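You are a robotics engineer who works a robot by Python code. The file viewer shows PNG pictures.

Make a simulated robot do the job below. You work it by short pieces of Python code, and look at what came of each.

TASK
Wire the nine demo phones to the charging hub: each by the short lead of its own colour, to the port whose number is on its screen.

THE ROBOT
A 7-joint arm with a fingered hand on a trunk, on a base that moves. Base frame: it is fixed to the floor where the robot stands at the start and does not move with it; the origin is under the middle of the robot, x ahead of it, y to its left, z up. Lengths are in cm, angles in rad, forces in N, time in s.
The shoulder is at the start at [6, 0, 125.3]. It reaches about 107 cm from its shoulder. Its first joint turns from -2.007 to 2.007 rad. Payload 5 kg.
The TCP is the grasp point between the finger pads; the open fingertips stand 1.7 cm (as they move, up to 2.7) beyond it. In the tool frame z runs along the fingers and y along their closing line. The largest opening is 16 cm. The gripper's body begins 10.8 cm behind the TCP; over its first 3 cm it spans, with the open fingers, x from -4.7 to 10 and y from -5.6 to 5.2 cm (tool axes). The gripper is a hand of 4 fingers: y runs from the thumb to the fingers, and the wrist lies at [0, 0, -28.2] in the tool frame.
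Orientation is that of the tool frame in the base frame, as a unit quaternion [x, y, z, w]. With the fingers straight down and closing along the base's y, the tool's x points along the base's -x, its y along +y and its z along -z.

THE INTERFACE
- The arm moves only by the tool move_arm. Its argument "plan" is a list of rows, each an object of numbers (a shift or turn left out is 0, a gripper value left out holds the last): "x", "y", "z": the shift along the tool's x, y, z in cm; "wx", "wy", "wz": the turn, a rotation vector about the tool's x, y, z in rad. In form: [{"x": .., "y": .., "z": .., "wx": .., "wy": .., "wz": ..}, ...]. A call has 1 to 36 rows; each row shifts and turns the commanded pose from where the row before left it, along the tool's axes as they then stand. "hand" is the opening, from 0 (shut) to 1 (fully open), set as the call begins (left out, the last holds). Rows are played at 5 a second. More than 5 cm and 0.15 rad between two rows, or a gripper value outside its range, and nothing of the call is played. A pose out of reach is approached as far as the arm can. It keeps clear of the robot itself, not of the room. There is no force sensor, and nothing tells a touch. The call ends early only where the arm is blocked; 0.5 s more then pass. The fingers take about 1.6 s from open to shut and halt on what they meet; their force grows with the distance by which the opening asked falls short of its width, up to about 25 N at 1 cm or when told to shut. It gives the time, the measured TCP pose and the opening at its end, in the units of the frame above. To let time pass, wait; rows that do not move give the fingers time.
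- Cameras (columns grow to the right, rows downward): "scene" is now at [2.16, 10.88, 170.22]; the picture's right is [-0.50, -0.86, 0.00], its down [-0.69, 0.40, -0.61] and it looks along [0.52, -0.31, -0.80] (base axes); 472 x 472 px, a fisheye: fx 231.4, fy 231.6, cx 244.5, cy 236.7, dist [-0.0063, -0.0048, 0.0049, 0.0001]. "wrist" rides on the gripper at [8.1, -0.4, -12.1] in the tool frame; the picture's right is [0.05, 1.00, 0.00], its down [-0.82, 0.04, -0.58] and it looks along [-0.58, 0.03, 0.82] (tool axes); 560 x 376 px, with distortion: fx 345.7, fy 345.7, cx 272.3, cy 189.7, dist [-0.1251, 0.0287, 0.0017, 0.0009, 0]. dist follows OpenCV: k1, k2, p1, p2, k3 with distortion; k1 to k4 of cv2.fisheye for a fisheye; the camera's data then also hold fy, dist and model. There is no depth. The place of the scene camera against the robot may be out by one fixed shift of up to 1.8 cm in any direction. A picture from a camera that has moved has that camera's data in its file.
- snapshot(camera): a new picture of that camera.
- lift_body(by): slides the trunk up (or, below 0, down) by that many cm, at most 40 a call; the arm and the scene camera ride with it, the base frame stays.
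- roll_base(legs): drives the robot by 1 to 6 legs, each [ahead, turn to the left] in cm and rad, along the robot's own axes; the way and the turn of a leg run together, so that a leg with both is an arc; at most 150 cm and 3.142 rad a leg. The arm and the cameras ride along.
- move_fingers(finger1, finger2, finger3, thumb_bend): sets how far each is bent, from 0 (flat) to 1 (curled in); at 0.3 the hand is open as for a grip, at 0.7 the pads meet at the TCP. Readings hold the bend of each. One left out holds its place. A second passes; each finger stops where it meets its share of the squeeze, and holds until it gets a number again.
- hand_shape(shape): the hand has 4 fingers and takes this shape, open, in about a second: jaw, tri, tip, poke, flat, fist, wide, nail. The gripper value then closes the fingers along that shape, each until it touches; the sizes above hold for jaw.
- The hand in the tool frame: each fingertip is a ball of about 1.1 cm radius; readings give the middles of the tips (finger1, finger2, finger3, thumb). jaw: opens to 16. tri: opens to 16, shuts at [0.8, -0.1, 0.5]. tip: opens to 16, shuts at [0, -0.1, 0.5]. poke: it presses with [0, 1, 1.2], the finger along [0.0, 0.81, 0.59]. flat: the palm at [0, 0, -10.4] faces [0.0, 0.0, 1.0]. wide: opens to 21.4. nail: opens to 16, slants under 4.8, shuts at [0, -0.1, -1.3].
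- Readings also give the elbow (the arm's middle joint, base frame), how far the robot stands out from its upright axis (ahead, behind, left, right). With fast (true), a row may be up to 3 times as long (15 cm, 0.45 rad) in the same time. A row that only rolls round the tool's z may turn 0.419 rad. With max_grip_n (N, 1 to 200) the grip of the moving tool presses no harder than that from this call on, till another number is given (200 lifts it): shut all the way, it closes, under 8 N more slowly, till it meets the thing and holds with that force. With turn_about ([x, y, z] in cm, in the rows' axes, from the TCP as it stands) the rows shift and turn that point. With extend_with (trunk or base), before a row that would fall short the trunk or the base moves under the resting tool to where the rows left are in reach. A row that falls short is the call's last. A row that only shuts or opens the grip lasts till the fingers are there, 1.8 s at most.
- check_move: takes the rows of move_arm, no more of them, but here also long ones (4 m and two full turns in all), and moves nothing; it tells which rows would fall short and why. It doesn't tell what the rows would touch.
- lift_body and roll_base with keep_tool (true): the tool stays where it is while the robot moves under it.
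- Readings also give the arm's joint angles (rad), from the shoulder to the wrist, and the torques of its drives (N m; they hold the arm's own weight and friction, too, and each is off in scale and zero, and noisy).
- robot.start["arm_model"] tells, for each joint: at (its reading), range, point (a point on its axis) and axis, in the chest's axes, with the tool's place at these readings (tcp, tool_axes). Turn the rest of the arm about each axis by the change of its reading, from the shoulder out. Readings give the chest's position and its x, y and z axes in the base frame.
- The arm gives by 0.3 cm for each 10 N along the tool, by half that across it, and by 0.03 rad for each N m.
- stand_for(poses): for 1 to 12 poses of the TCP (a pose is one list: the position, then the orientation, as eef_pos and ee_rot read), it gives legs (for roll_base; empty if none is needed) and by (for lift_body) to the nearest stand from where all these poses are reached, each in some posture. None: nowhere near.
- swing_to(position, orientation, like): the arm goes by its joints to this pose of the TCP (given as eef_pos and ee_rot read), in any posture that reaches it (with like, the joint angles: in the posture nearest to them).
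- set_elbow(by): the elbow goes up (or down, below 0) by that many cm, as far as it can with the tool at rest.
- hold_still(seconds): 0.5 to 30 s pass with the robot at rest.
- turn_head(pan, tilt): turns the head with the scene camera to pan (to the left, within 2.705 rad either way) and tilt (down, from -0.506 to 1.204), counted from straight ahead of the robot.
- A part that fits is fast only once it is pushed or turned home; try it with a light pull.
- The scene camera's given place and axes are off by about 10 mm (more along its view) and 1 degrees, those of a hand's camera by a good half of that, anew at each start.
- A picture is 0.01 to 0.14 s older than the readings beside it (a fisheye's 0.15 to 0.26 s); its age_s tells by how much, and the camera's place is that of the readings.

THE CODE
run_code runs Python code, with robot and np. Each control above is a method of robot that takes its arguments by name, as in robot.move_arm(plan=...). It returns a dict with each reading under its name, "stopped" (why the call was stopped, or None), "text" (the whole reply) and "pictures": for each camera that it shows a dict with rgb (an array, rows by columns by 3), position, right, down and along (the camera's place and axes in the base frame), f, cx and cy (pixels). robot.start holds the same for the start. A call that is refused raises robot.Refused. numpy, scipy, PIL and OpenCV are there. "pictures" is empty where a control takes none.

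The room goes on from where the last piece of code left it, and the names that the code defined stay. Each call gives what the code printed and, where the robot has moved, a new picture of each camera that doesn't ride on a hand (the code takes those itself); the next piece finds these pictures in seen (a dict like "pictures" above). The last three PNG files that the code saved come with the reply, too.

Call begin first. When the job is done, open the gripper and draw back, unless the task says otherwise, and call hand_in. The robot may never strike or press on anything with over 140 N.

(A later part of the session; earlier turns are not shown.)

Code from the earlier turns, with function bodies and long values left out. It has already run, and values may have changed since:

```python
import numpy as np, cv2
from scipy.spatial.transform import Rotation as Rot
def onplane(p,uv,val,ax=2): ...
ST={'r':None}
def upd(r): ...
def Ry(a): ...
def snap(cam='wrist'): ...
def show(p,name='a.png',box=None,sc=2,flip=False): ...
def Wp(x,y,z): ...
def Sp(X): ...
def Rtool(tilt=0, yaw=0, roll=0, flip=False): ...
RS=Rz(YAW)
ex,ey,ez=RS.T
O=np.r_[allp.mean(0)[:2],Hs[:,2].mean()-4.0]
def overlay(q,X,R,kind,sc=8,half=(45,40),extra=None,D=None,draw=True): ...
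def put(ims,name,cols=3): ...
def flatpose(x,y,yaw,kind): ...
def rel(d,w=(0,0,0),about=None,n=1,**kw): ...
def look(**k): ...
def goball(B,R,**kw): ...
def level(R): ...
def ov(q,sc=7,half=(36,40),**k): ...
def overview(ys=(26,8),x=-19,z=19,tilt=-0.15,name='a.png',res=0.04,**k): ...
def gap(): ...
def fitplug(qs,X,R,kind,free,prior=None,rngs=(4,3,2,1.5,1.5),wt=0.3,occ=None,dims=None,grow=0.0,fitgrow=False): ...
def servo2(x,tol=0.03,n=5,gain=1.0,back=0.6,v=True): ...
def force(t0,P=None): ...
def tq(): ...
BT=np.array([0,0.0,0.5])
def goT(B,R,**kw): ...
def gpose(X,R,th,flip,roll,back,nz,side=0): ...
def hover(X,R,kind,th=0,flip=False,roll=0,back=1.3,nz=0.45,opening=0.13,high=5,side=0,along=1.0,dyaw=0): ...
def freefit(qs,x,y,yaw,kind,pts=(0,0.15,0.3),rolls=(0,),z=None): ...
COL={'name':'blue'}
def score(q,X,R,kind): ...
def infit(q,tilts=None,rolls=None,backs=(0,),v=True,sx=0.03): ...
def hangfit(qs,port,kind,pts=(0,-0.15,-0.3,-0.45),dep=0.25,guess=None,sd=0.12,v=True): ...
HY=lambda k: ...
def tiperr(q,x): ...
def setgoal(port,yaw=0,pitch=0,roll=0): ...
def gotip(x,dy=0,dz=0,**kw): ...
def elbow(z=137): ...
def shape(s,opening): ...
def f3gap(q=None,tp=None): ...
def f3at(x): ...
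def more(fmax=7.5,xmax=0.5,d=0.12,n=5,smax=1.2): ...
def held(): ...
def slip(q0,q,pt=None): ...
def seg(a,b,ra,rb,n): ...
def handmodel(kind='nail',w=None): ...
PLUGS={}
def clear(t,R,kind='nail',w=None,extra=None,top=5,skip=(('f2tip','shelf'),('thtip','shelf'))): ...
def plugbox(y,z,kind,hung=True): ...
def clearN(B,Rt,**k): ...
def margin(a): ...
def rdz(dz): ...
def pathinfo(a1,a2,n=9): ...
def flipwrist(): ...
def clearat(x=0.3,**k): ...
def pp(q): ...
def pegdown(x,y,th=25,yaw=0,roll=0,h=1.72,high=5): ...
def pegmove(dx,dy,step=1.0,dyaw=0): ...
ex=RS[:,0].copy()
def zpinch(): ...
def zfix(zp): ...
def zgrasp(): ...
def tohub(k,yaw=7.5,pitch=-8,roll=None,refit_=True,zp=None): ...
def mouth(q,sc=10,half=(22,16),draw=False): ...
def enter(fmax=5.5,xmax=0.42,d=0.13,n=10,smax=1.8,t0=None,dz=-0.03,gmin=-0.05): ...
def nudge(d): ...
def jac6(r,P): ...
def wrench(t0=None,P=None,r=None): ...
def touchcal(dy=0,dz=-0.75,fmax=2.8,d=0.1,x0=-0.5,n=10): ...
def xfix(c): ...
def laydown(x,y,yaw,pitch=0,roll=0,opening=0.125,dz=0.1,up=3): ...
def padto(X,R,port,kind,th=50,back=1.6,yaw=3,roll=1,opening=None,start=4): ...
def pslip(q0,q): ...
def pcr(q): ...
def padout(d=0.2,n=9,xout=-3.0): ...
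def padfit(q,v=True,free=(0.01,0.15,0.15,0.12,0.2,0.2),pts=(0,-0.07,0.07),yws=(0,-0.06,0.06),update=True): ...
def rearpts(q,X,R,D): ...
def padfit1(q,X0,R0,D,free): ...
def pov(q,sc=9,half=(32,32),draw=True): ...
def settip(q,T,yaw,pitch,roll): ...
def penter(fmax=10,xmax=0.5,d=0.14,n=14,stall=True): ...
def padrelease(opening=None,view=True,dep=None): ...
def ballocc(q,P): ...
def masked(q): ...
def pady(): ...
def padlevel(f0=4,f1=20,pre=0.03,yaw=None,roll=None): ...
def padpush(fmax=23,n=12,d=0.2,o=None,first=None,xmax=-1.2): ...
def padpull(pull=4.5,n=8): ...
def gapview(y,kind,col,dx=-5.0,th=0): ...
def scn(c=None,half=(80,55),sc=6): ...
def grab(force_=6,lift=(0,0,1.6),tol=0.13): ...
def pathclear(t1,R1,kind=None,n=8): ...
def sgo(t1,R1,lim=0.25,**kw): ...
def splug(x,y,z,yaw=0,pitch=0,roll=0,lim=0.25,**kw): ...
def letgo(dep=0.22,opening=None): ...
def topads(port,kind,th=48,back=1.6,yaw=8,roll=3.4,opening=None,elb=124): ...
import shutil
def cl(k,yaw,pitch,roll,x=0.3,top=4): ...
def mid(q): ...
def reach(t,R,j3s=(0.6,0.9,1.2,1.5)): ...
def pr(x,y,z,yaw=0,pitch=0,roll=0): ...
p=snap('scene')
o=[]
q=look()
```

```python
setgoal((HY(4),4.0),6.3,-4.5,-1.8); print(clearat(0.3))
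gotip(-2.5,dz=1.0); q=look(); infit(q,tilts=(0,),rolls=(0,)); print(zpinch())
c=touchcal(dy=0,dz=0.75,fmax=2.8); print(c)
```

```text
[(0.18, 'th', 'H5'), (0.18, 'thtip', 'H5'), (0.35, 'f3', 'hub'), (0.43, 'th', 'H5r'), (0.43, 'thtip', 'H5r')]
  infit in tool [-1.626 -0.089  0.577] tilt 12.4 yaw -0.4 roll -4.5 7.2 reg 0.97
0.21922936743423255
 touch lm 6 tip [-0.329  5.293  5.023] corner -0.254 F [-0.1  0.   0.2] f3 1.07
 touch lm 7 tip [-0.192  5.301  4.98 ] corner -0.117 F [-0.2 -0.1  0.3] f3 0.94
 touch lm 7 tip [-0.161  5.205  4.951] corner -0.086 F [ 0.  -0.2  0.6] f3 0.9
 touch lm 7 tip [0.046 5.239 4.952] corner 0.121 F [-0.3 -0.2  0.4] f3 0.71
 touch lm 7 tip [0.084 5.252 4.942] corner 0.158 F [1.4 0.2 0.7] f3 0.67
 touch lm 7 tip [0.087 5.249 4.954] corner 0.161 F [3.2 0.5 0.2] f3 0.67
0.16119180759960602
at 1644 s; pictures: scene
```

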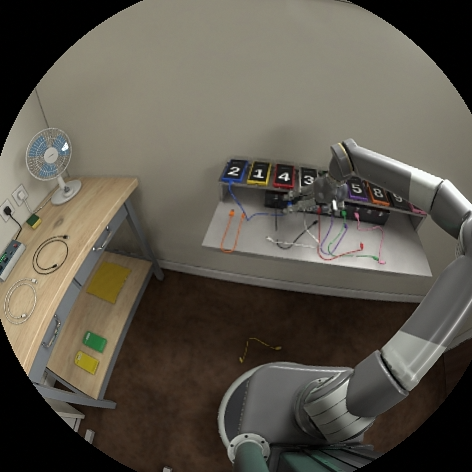

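```python
xfix(0.145)
setgoal((HY(4),4.0),6.3,-3.2,-2.0); print(clearat(0.3),f3at(0.3))
gotip(-1.0,dz=0.2); t0=tq(); q=servo2(-0.35,tol=0.06,n=4); print(force(t0).round(1)); put([ov(q),ov(q,draw=False)],'c.png'); show(q,'b.png',flip=True); put([mouth(q)],'a.png')
```

```text
xfix in tool [-1.514 -0.095  0.443] tilt 12.4 yaw -0.4 roll -4.5 zp 0.11
[(0.1, 'f3', 'hub'), (0.18, 'th', 'H5'), (0.18, 'thtip', 'H5'), (0.44, 'th', 'H5r'), (0.44, 'thtip', 'H5r')] 0.12
  servo 0 lm 4 tip [-0.956  5.215  4.214] rot [ 0.2 -0.1 -0.4]
  servo 1 lm 3 tip [-0.366  5.181  4.026] rot [ 0.4 -0.3 -0.3]
[-0.1  0.   1.7]
at 1646 s; pictures: scene, c.png, b.png, a.png
```

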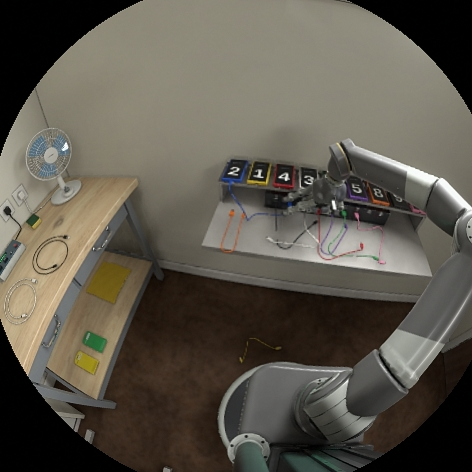

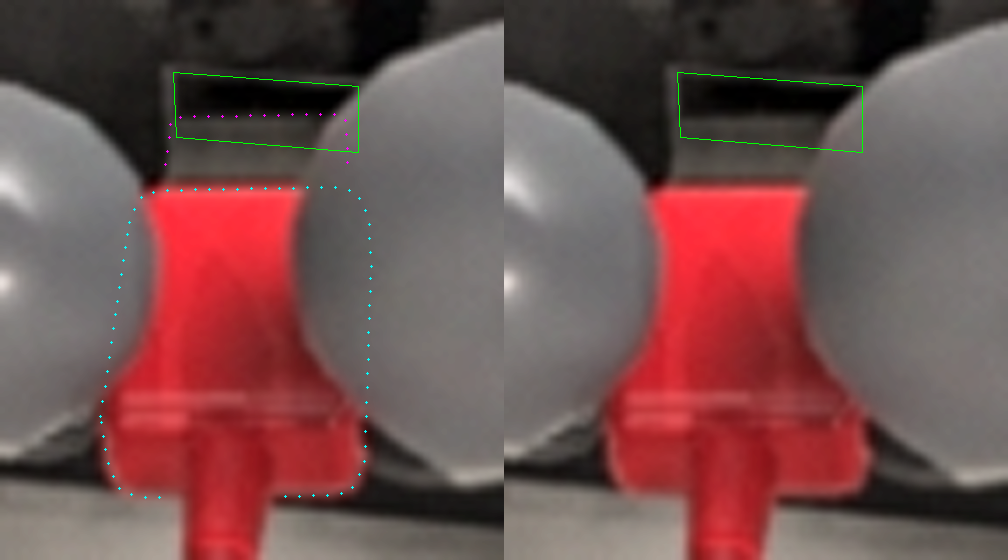

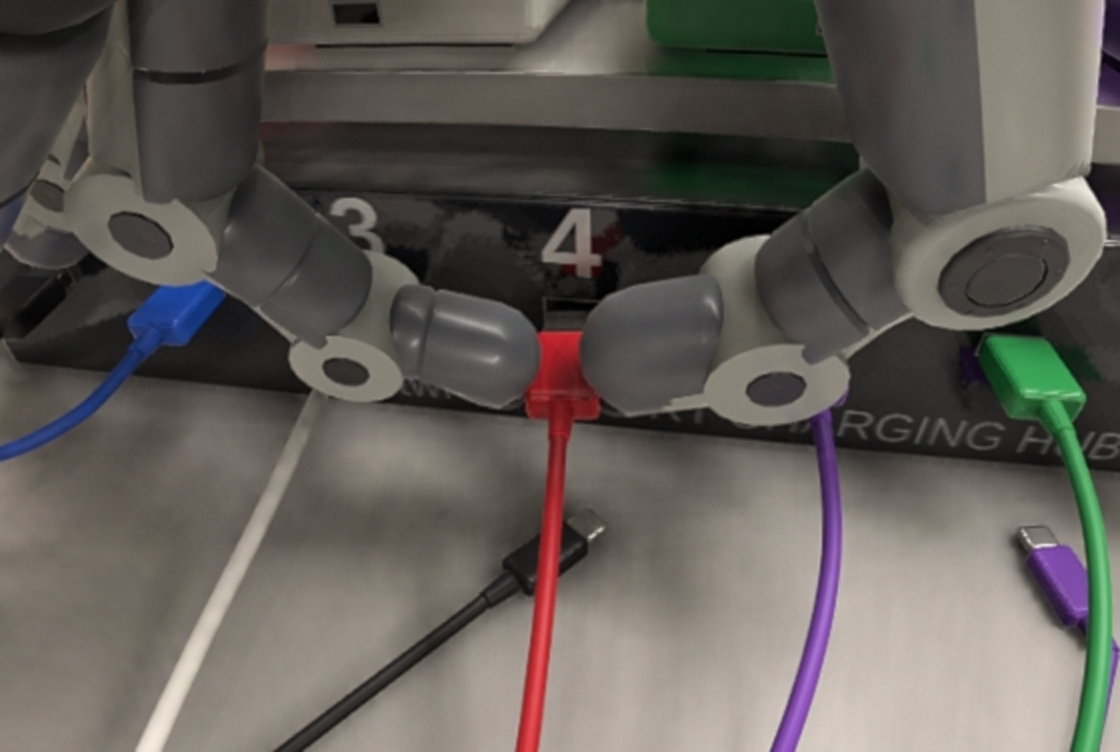

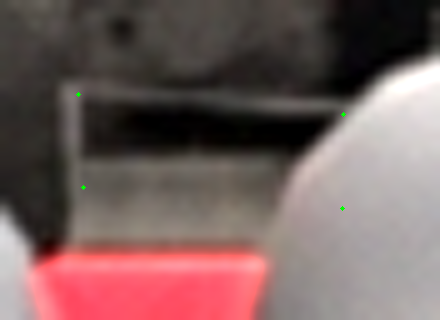

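```python
q=enter(fmax=6.5,xmax=0.34,dz=0,gmin=-0.1)
```

```text
enter lm 3 tip [-0.246  5.176  3.969] F [-0.2  0.2  0.6] slip [-0. -0.  1.] f3 0.7
 enter lm 3 tip [-0.089  5.237  3.987] F [-0.2  0.1 -0.5] slip [-0.   0.1  0.9] f3 0.56
 enter lm 2 tip [0.026 5.17  4.046] F [-0.3 -0.3  0.5] slip [ 0.1 -0.1  0.9] f3 0.42
 enter lm 2 tip [0.149 5.154 3.977] F [ 1.7 -1.4  0.1] slip [ 0.2 -0.   1. ] f3 0.34
 enter lm 2 tip [0.129 5.221 4.09 ] F [ 3.1 -1.2  1. ] slip [-0. -0.  1.] f3 0.36
 enter lm 2 tip [0.197 5.214 4.08 ] F [ 5.2 -1.1 -0.2] slip [ 0.1 -0.   1. ] f3 0.3
 enter lm 2 tip [0.317 5.206 4.039] F [ 7.9 -0.6 -0.2] slip [-0.1 -0.1  1. ] f3 0.14
at 1650 s; pictures: scene, a.png
```

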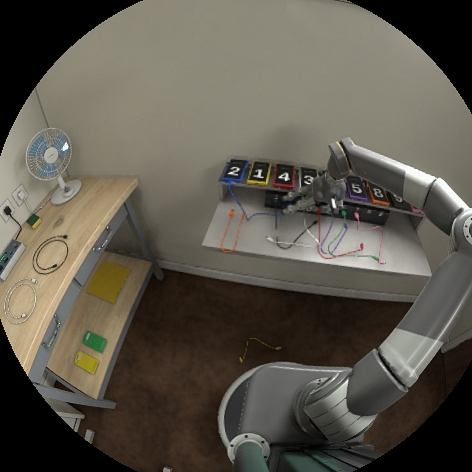

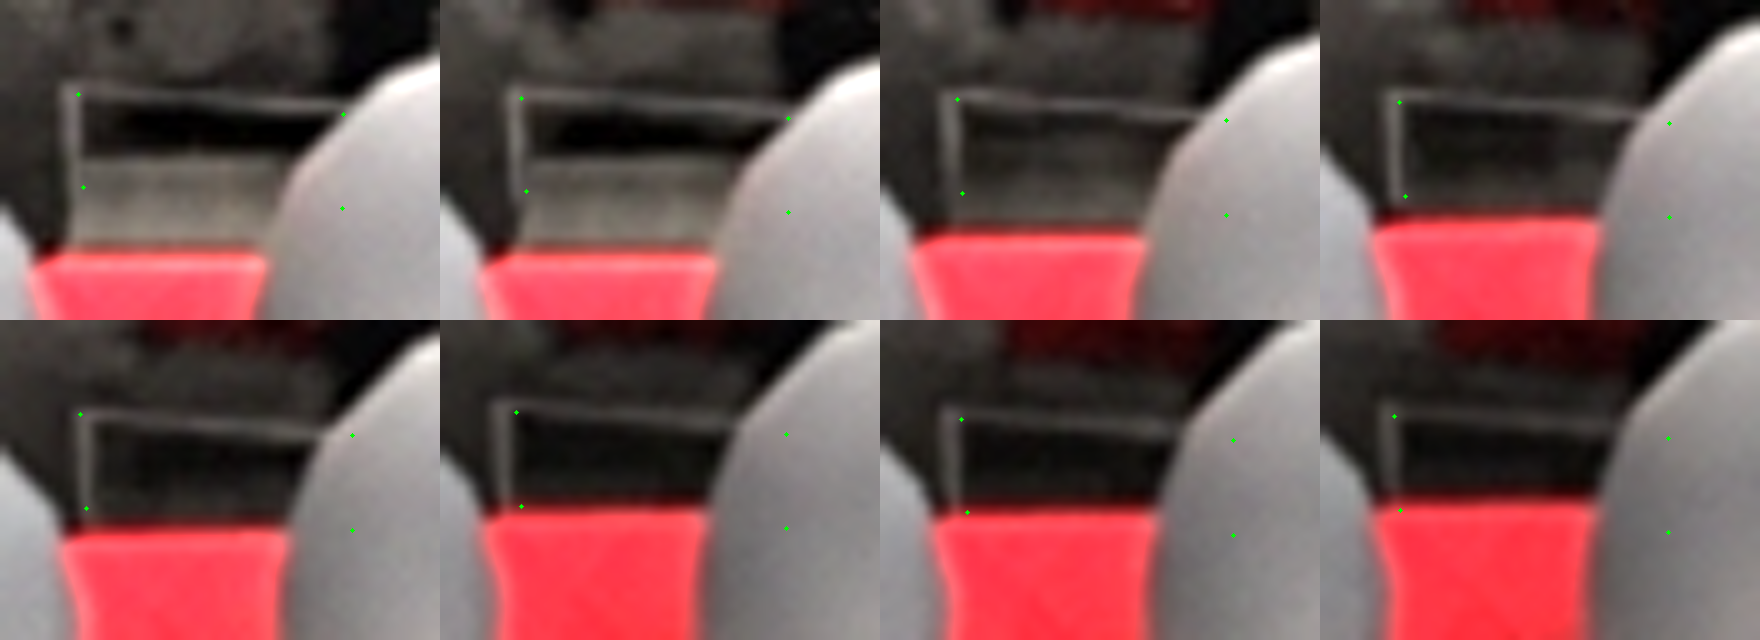

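```python
X,R=letgo(0.25,opening=0.1); shutil.copy('a.png','c.png')
if abs(Sp(X)[2]-3.85)<0.3 and ST['hang'][0]>0.1:
    x=ST['hang'].copy(); port=(HY(4),4.0)
    for th,yw,rl in((48,8,3.4),(48,6,2),(44,7,2),(40,7,2)):
        Rt=Rtool(*np.radians([th,yw,rl])); B=X-R[:,0]*1.6; print(th,yw,rl,clear(B-Rt@BT,Rt,'tip',0.13*16,top=4))
```

```text
hang depth 0.30 pos [-0.606  5.095  3.966] yaw 6.8 pitch(down+) -3.6 roll -1.8 4.37
48 8 3.4 [(-0.26, 'thtip', 'H5'), (-0.16, 'th', 'H5'), (-0.14, 'th', 'H5r'), (-0.14, 'thtip', 'H5r')]
48 6 2 [(-0.16, 'thtip', 'H5'), (-0.03, 'th', 'H5r'), (-0.03, 'thtip', 'H5r'), (0.01, 'th', 'H5')]
44 7 2 [(-0.19, 'thtip', 'H5'), (-0.04, 'th', 'H5'), (0.04, 'th', 'H5r'), (0.04, 'thtip', 'H5r')]
40 7 2 [(-0.19, 'thtip', 'H5'), (-0.04, 'th', 'H5'), (0.12, 'th', 'H5r'), (0.12, 'thtip', 'H5r')]
at 1653 s; pictures: scene, a.png, b.png, c.png
```

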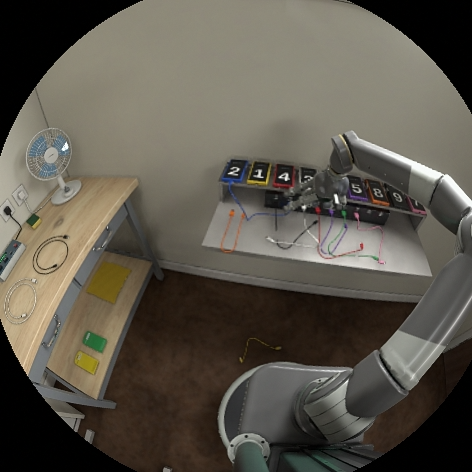

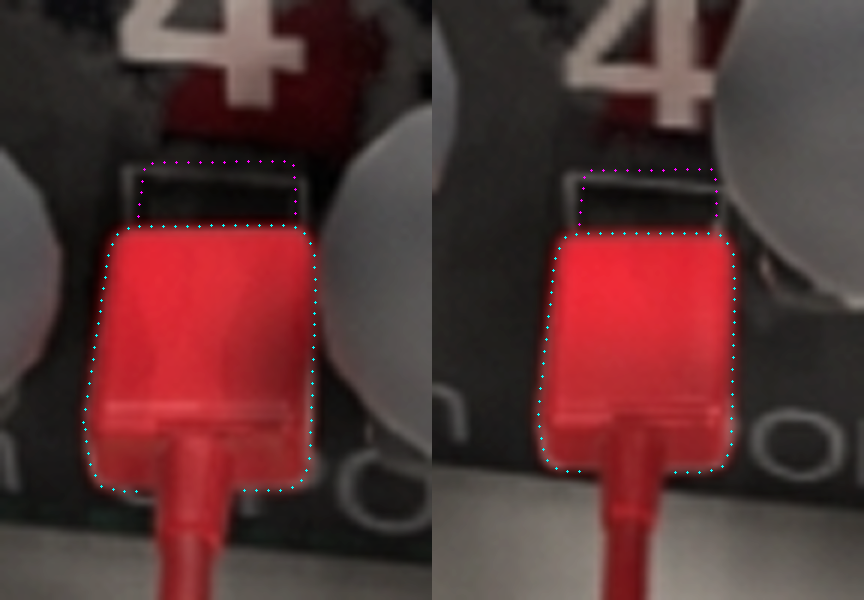

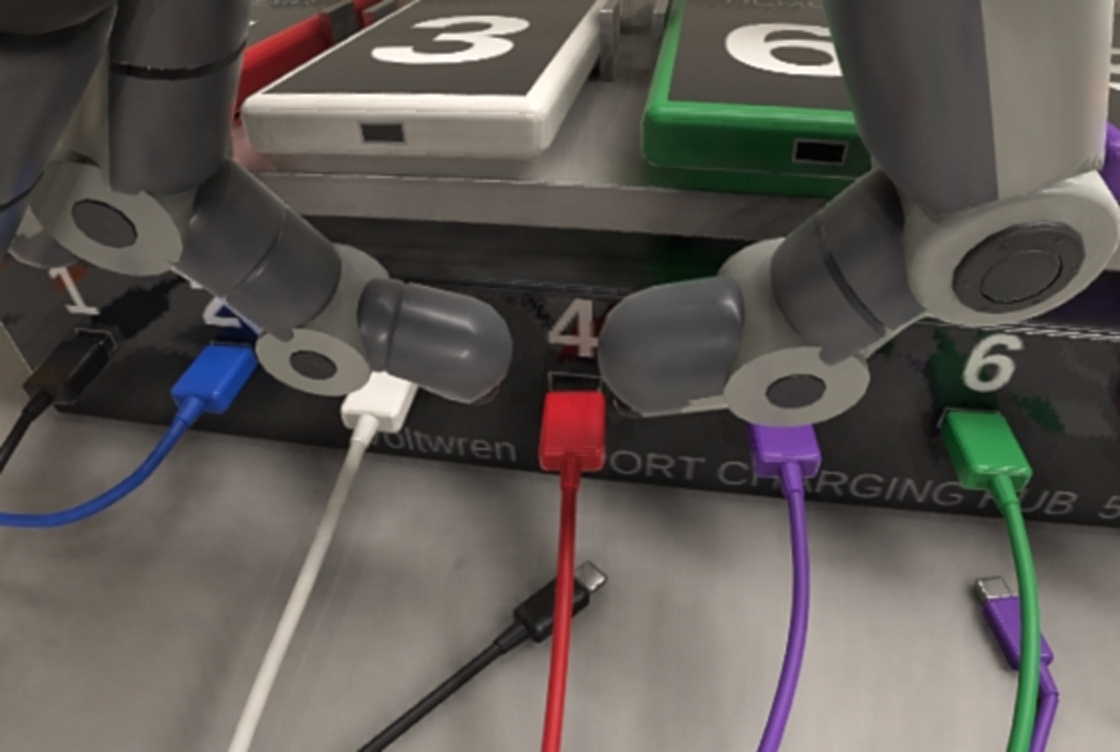

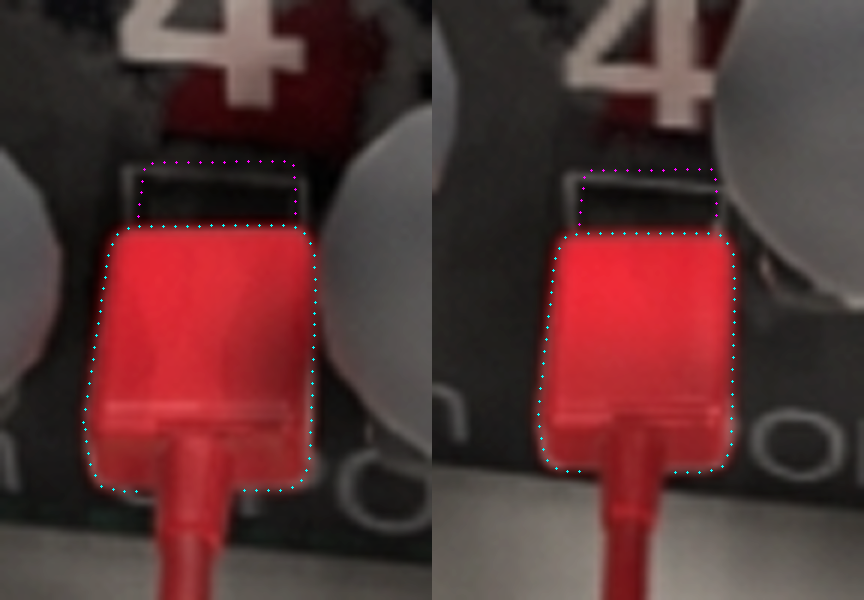

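```python
PLUGS['H5']=((-2.35,-0.74,3.64),(0,0.74,4.36))
for th,yw,rl,sd,w in((48,3,0,0.15,1.95),(44,3,0,0.15,1.95),(44,3,-2,0.15,1.95),(40,2,-2,0.15,1.95),(52,1,-1,0.15,1.95),(36,3,-1,0.15,1.95)):
    Rt=Rtool(*np.radians([th,yw,rl])); B=X-R[:,0]*1.6+ey*sd; print(th,yw,rl,clear(B-Rt@BT,Rt,'tip',w,top=5))
```

```text
48 3 0 [(0.22, 'f2', 'H3r'), (0.22, 'f2tip', 'H3r'), (0.28, 'thtip', 'H5'), (0.31, 'th', 'H5r'), (0.31, 'thtip', 'H5r')]
44 3 0 [(0.25, 'f2', 'H3r'), (0.25, 'f2tip', 'H3r'), (0.27, 'thtip', 'H5'), (0.35, 'f2tip', 'H3'), (0.37, 'f2', 'H3')]
44 3 -2 [(0.14, 'f2', 'H3r'), (0.14, 'f2tip', 'H3r'), (0.29, 'f2', 'H3'), (0.29, 'f2tip', 'H3'), (0.34, 'thtip', 'H5')]
40 2 -2 [(0.14, 'f2', 'H3r'), (0.14, 'f2tip', 'H3r'), (0.19, 'f2', 'H3'), (0.19, 'f2tip', 'H3'), (0.38, 'thtip', 'H5')]
52 1 -1 [(0.07, 'f2', 'H3r'), (0.07, 'f2tip', 'H3r'), (0.27, 'f2', 'H3'), (0.27, 'f2tip', 'H3'), (0.37, 'th', 'H5r')]
36 3 -1 [(0.26, 'f2', 'H3'), (0.26, 'f2', 'H3r'), (0.26, 'f2tip', 'H3'), (0.26, 'f2tip', 'H3r'), (0.31, 'thtip', 'H5')]
at 1653 s; pictures: none, as the robot has not moved
```

```python
x=ST['hang'].copy(); port=(HY(4),4.0)
goT(Wp(-7.5,port[0],11.5),Rtool(np.radians(28),np.radians(4),np.radians(1))); shape('tip',0.125); elbow(124)
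goT(Wp(-6.5,port[0],8.5),Rtool(np.radians(38),np.radians(3.5),np.radians(0.5))); q1=look()
X,R=hangfit([q1],port,'B',guess=x,dep=x[0],sd=0.04); print(ST['r']['fingertips'])
padto(X+ey*0.1,R,port,'B',th=44,back=1.6,yaw=3.5,roll=0.5,opening=0.125)
```

```text
hang depth 0.31 pos [-0.594  5.096  3.969] yaw 7.5 pitch(down+) -3.4 roll -0.9 5.21
[[3.01, 12.35, -1.31], [-0.03, 2.01, 0.57], [-2.99, 12.21, -1.28], [0.03, -2.31, 0.36]]
[(0.18, 'thtip', 'H5'), (0.29, 'th', 'H5r'), (0.29, 'thtip', 'H5r'), (0.31, 'f2', 'H3r')]
pads at [-2.178  5.076  3.978] err [-0.   -0.06 -0.1 ] lm 10 F [ 0.2 -0.5  0.1] [1.093, 0.956, 1.522, 2.117, -2.103, 0.984, -0.522]
at 1663 s; pictures: scene, a.png, b.png
```

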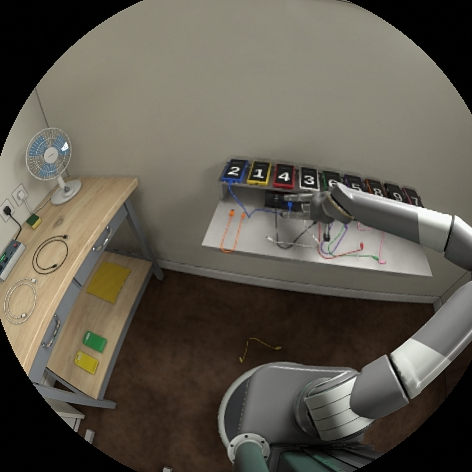

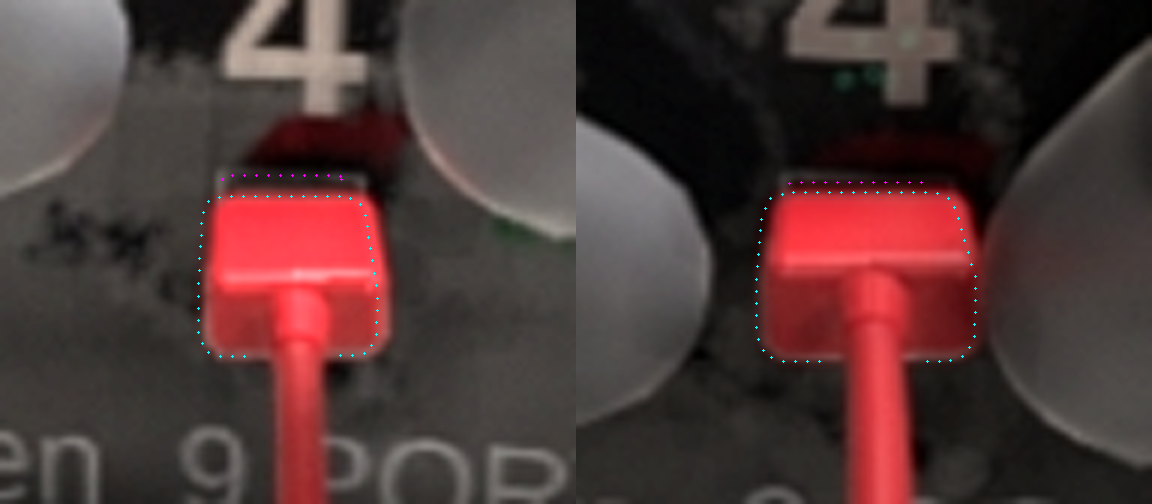

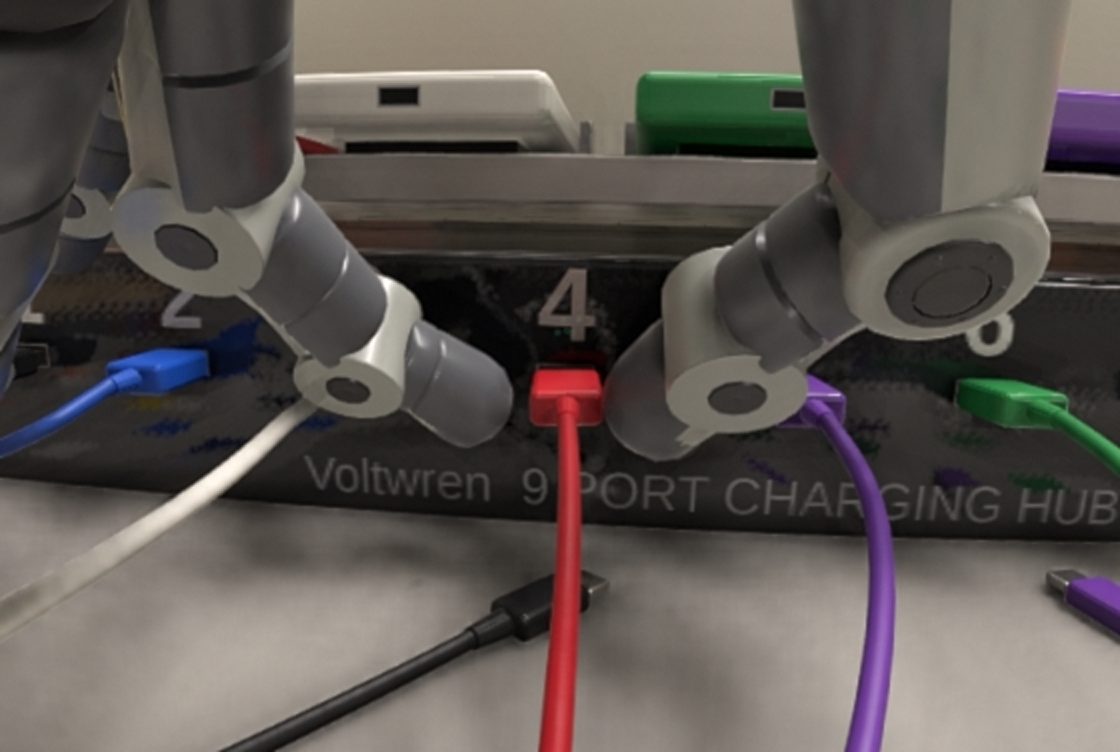

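```python
o=padlevel(roll=2.0); o=padpush(fmax=22,o=o)
put(o[-8:],'a.png',cols=4)
```

```text
shut [-2.19   5.075  3.966] 1.07 level [-2.197  5.193  3.951] 0.99 F [-0.7  0.7  0.8] [0.01, 0.68, 0.0, 0.67] 0.12
 push lm 10 [-2.166  5.253  3.924] F [2.8 2.5 1.2] slip [ 0.5 -0.2  1. ] f3 1.29
 push lm 10 [-2.085  5.276  3.983] F [6.5 3.8 1.9] slip [0.9 0.  1. ] f3 1.2
 push lm 10 [-1.968  5.29   3.935] F [7.8 4.2 1.8] slip [ 0.9 -0.3  1. ] f3 1.06
 push lm 10 [-1.863  5.279  3.964] F [11.5  4.6  0.6] slip [ 1.2 -0.2  1. ] f3 0.98
 push lm 10 [-1.609  5.281  3.994] F [11.6  5.1  0.5] slip [1.4 0.1 1. ] f3 0.75
 push lm 10 [-1.493  5.309  3.986] F [12.9  5.7  1.5] slip [1.5 0.1 1. ] f3 0.61
 push lm 9 [-1.511  5.399  4.001] F [17.7  4.4  1.1] slip [-0.8  0.   1. ] f3 0.65
 push lm 9 [-1.479  5.407  3.999] F [23.1  5.4  0.7] slip [-1.   0.1  1. ] f3 0.58
at 1672 s; pictures: scene, a.png
```

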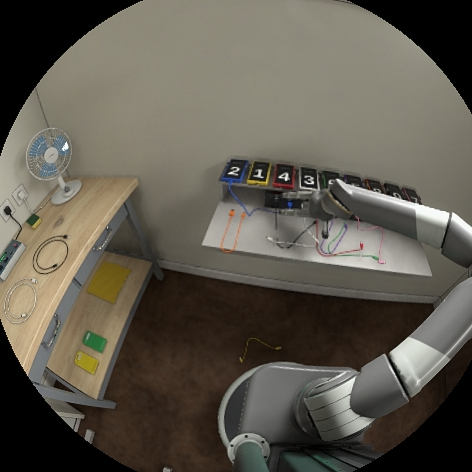

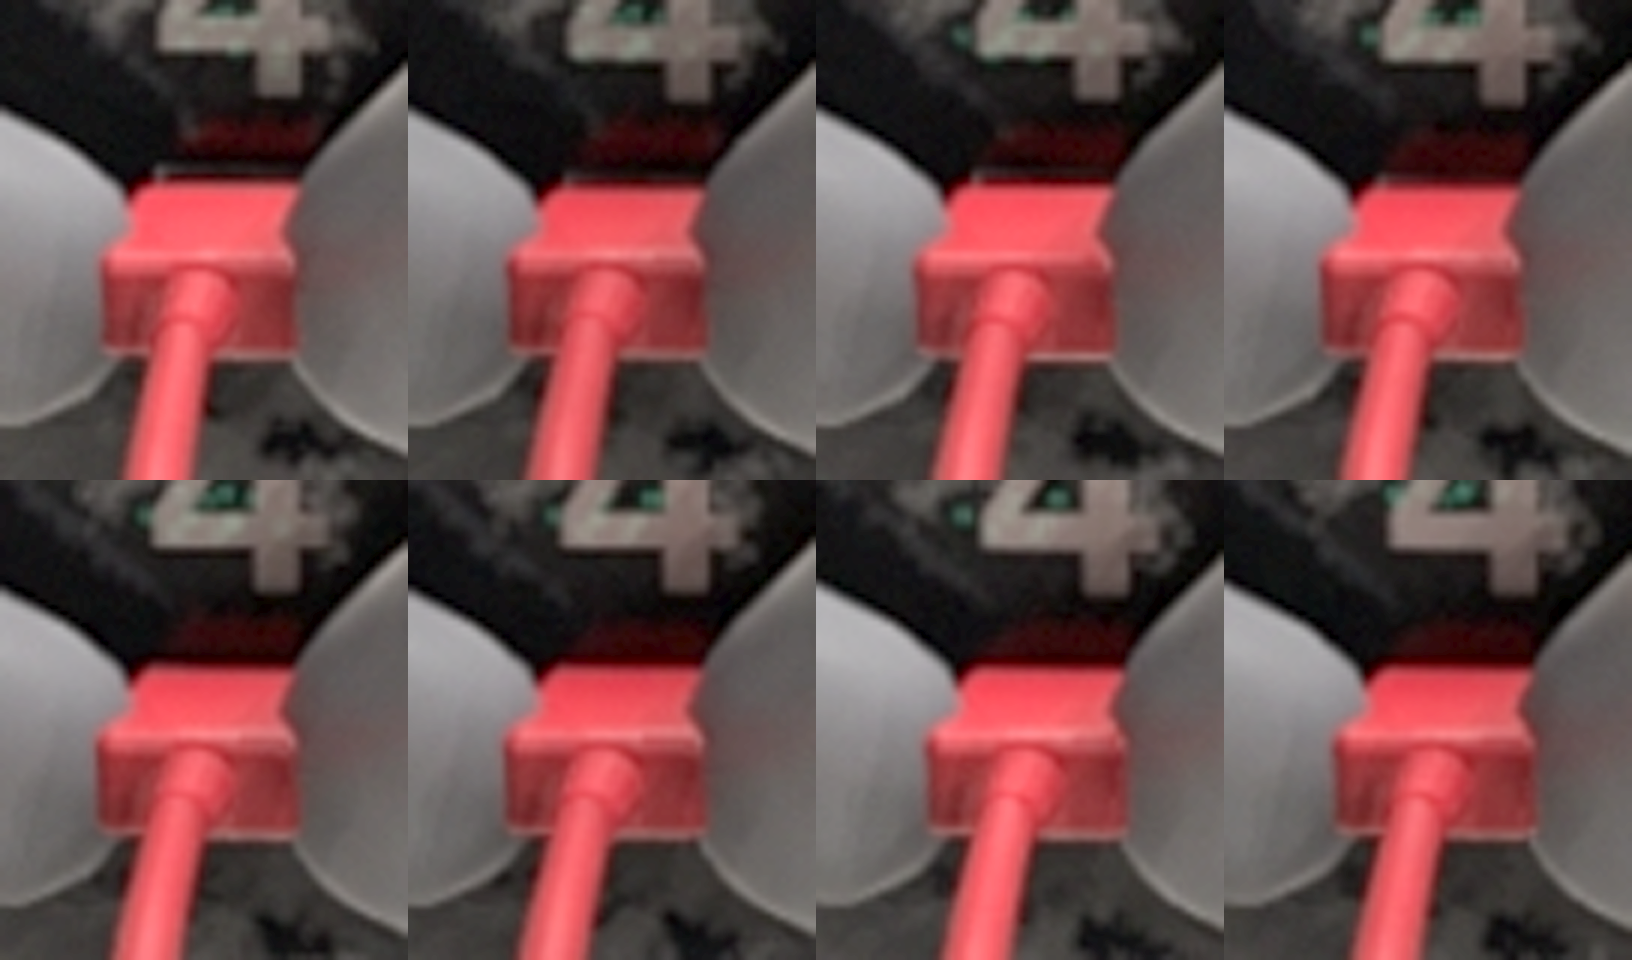

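```python
rel((-0.3,-0.15,0)); look(); padpull(); print(force(ST['t0']).round(1)); padrelease(opening=0.122); PLUGS['H4']=plugbox(HY(4),4,'B',False); PLUGS['H4r']=((-3.4,4.9,3.65),(-2.3,5.5,4.3))
shutil.copy('a.png','c.png')
goT(Wp(-10,4,16),Rtool(np.radians(10),0,0))
qs=overview(ys=(-10,8,26),name='a.png',res=0.045)
```

```text
back -0.66 [-1.557  5.344  4.048] F [0.7 0.4 0.8]
 back -0.17 [-1.595  5.34   4.029] F [-3.7  0.2  0.4]
 back -0.12 [-1.641  5.349  4.016] F [-8.  -0.9  1.5]
[-3.  -1.5  3. ]
hang depth 0.85 pos [-0.06   5.177  4.014] yaw 3.8 pitch(down+) -2.4 roll 1.7 3.25
at 1689 s; pictures: scene, b.png, c.png, a.png
```

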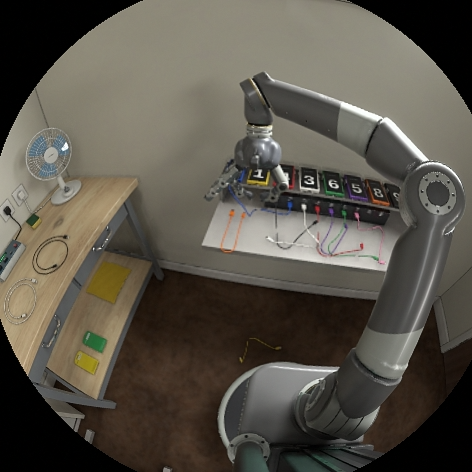

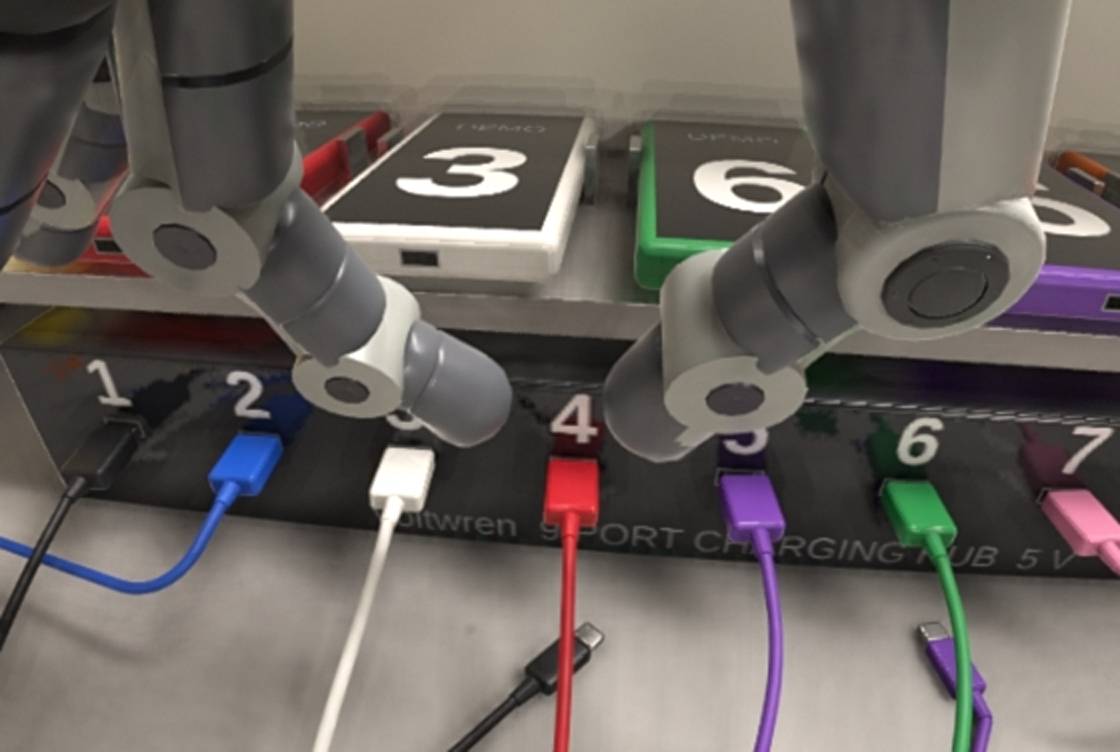

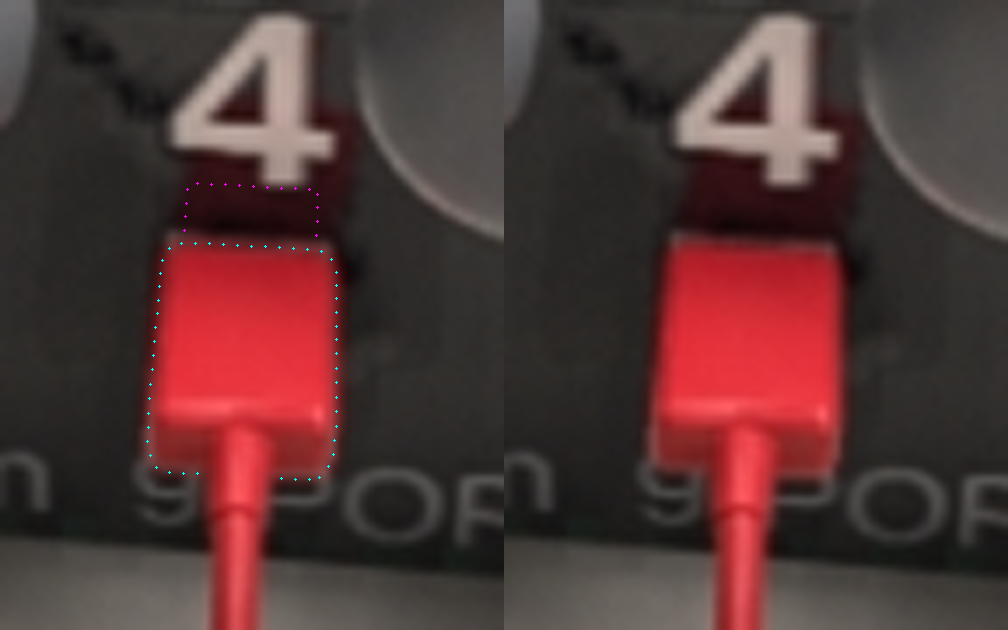

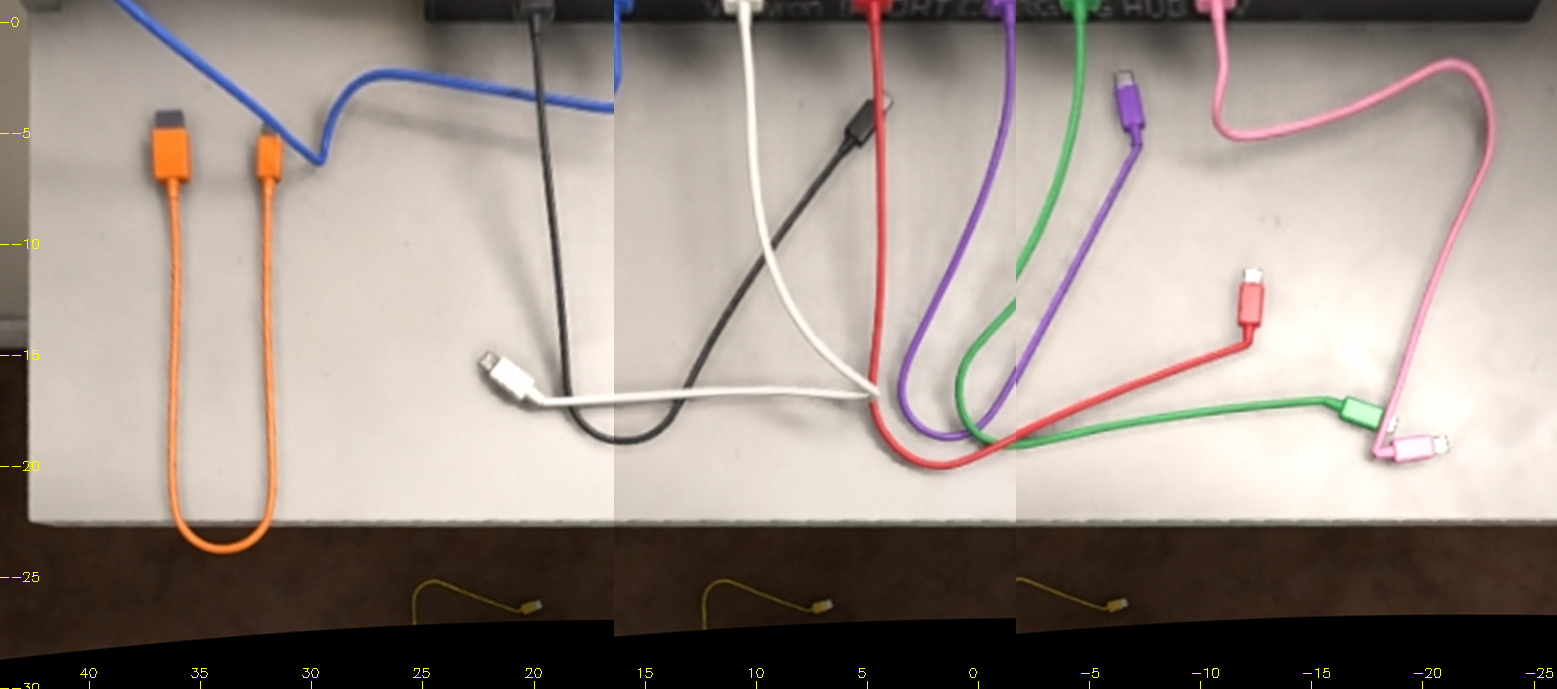

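```python
COL['name']='white'; shape('nail',0.095)
ST['G']=dict(kind='S'); X,R=flatpose(-15.7,21.5,np.radians(50),'S'); B,Rt=gpose(X,R,8,False,1,1.35,0.2)
print(clearN(B,Rt,w=1.6))
goball(B+[0,0,7]-ex*1,Rtool(np.radians(5),np.radians(-10),0)); q1=look()
goball(B+[0,0,5],Rt); q2=look(); print(ST['r']['joint angles'],q1['nlm'],q2['nlm'])
X,R=freefit([q1,q2],-15.7,21.5,50,'S',pts=(0,0.15),rolls=(0,-0.3,0.3))
put([overlay(k,X,R,'S',7,(40,36),draw=d) for k in (q1,q2) for d in (1,0)],'a.png',cols=2); show(q2,'b.png',flip=True)
```

```text
[(0.83, 'th', 'shelf'), (1.02, 'f2', 'shelf'), (1.8, 'f3', 'shelf'), (4.42, 'f1', 'shelf'), (6.74, 'th', 'H2r')]
[0.73, 0.923, 1.581, 1.84, -1.4, 1.522, -1.803] 3 0
free pos [-15.57   21.729   0.408] yaw 50.2 pitch(down+) 11.5 roll -0.7 7.17
at 1693 s; pictures: scene, a.png, b.png
```

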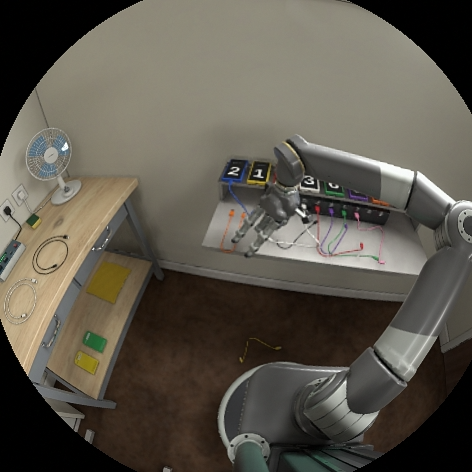

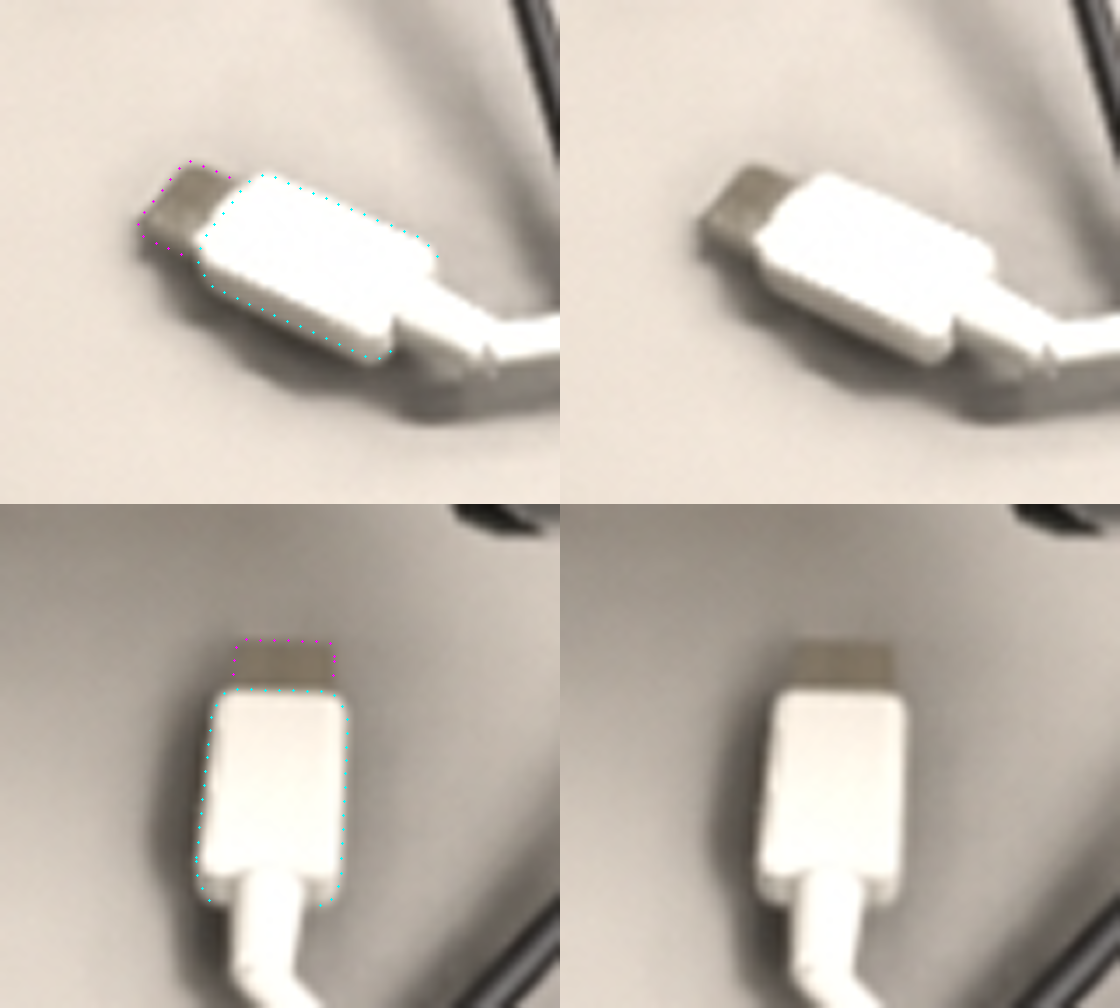

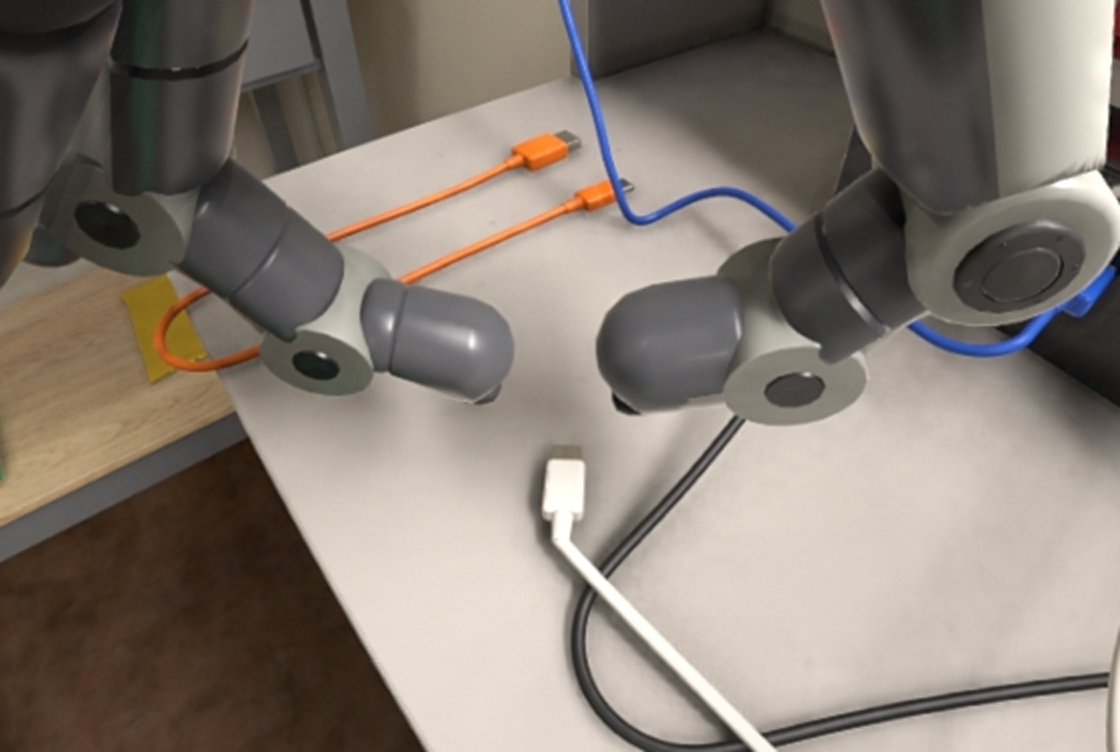

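```python
X[2]=O[2]+0.32
def refit(q,X,R,kind,wide=True,along=1.0):
    qs=q if isinstance(q,list) else [q]; best=None; p0=np.radians(Rot.from_matrix(RS.T@R).as_euler('ZYX',degrees=True)[1])
    for dx,dy in ([(0,0),(.25,0),(-.25,0),(0,.25),(0,-.25)] if wide else [(0,0),(0,0.1),(0,-0.1)]):
        for pt in ((0,0.08) if p0<0.12 else (0.08,p0)):
            X0=X+level(R)@np.array([dx*min(1,along),dy,0])
            Xn,Rn,D,e=fitplug(qs,X0,level(R)@Ry(pt),kind,[along,1,0.03,0.02,0.12,.5],occ=ballocc,rngs=(5,3,2,1.5) if wide else (3,2,1.5))
            s=np.mean([score(q_,Xn,Rn,kind) for q_ in qs])
            if best is None or s>best[3]: best=(Xn,Rn,D,s)
    return best
X,R=hover(X,R,'S',th=6,roll=1,back=1.35,nz=0.5,opening=0.095,high=3.5)
```

```text
far  pos [-15.601  21.759   0.366] yaw 50.0 pitch(down+) 11.4 roll 0.0 7.48
near pos [-15.783  21.759   0.396] yaw 50.1 pitch(down+) 11.0 roll -0.1 7.09
hover lm 0 N [-16.589  21.005   1.278] tq [-18.89, 10.59, -6.88, 0.26, -0.11, -0.17] f2 [1.82, -1.11] th [-2.18, -1.38] idle [12.54, -1.47] [12.46, -1.56] w 1.59
at 1695 s; pictures: scene, a.png, b.png
```

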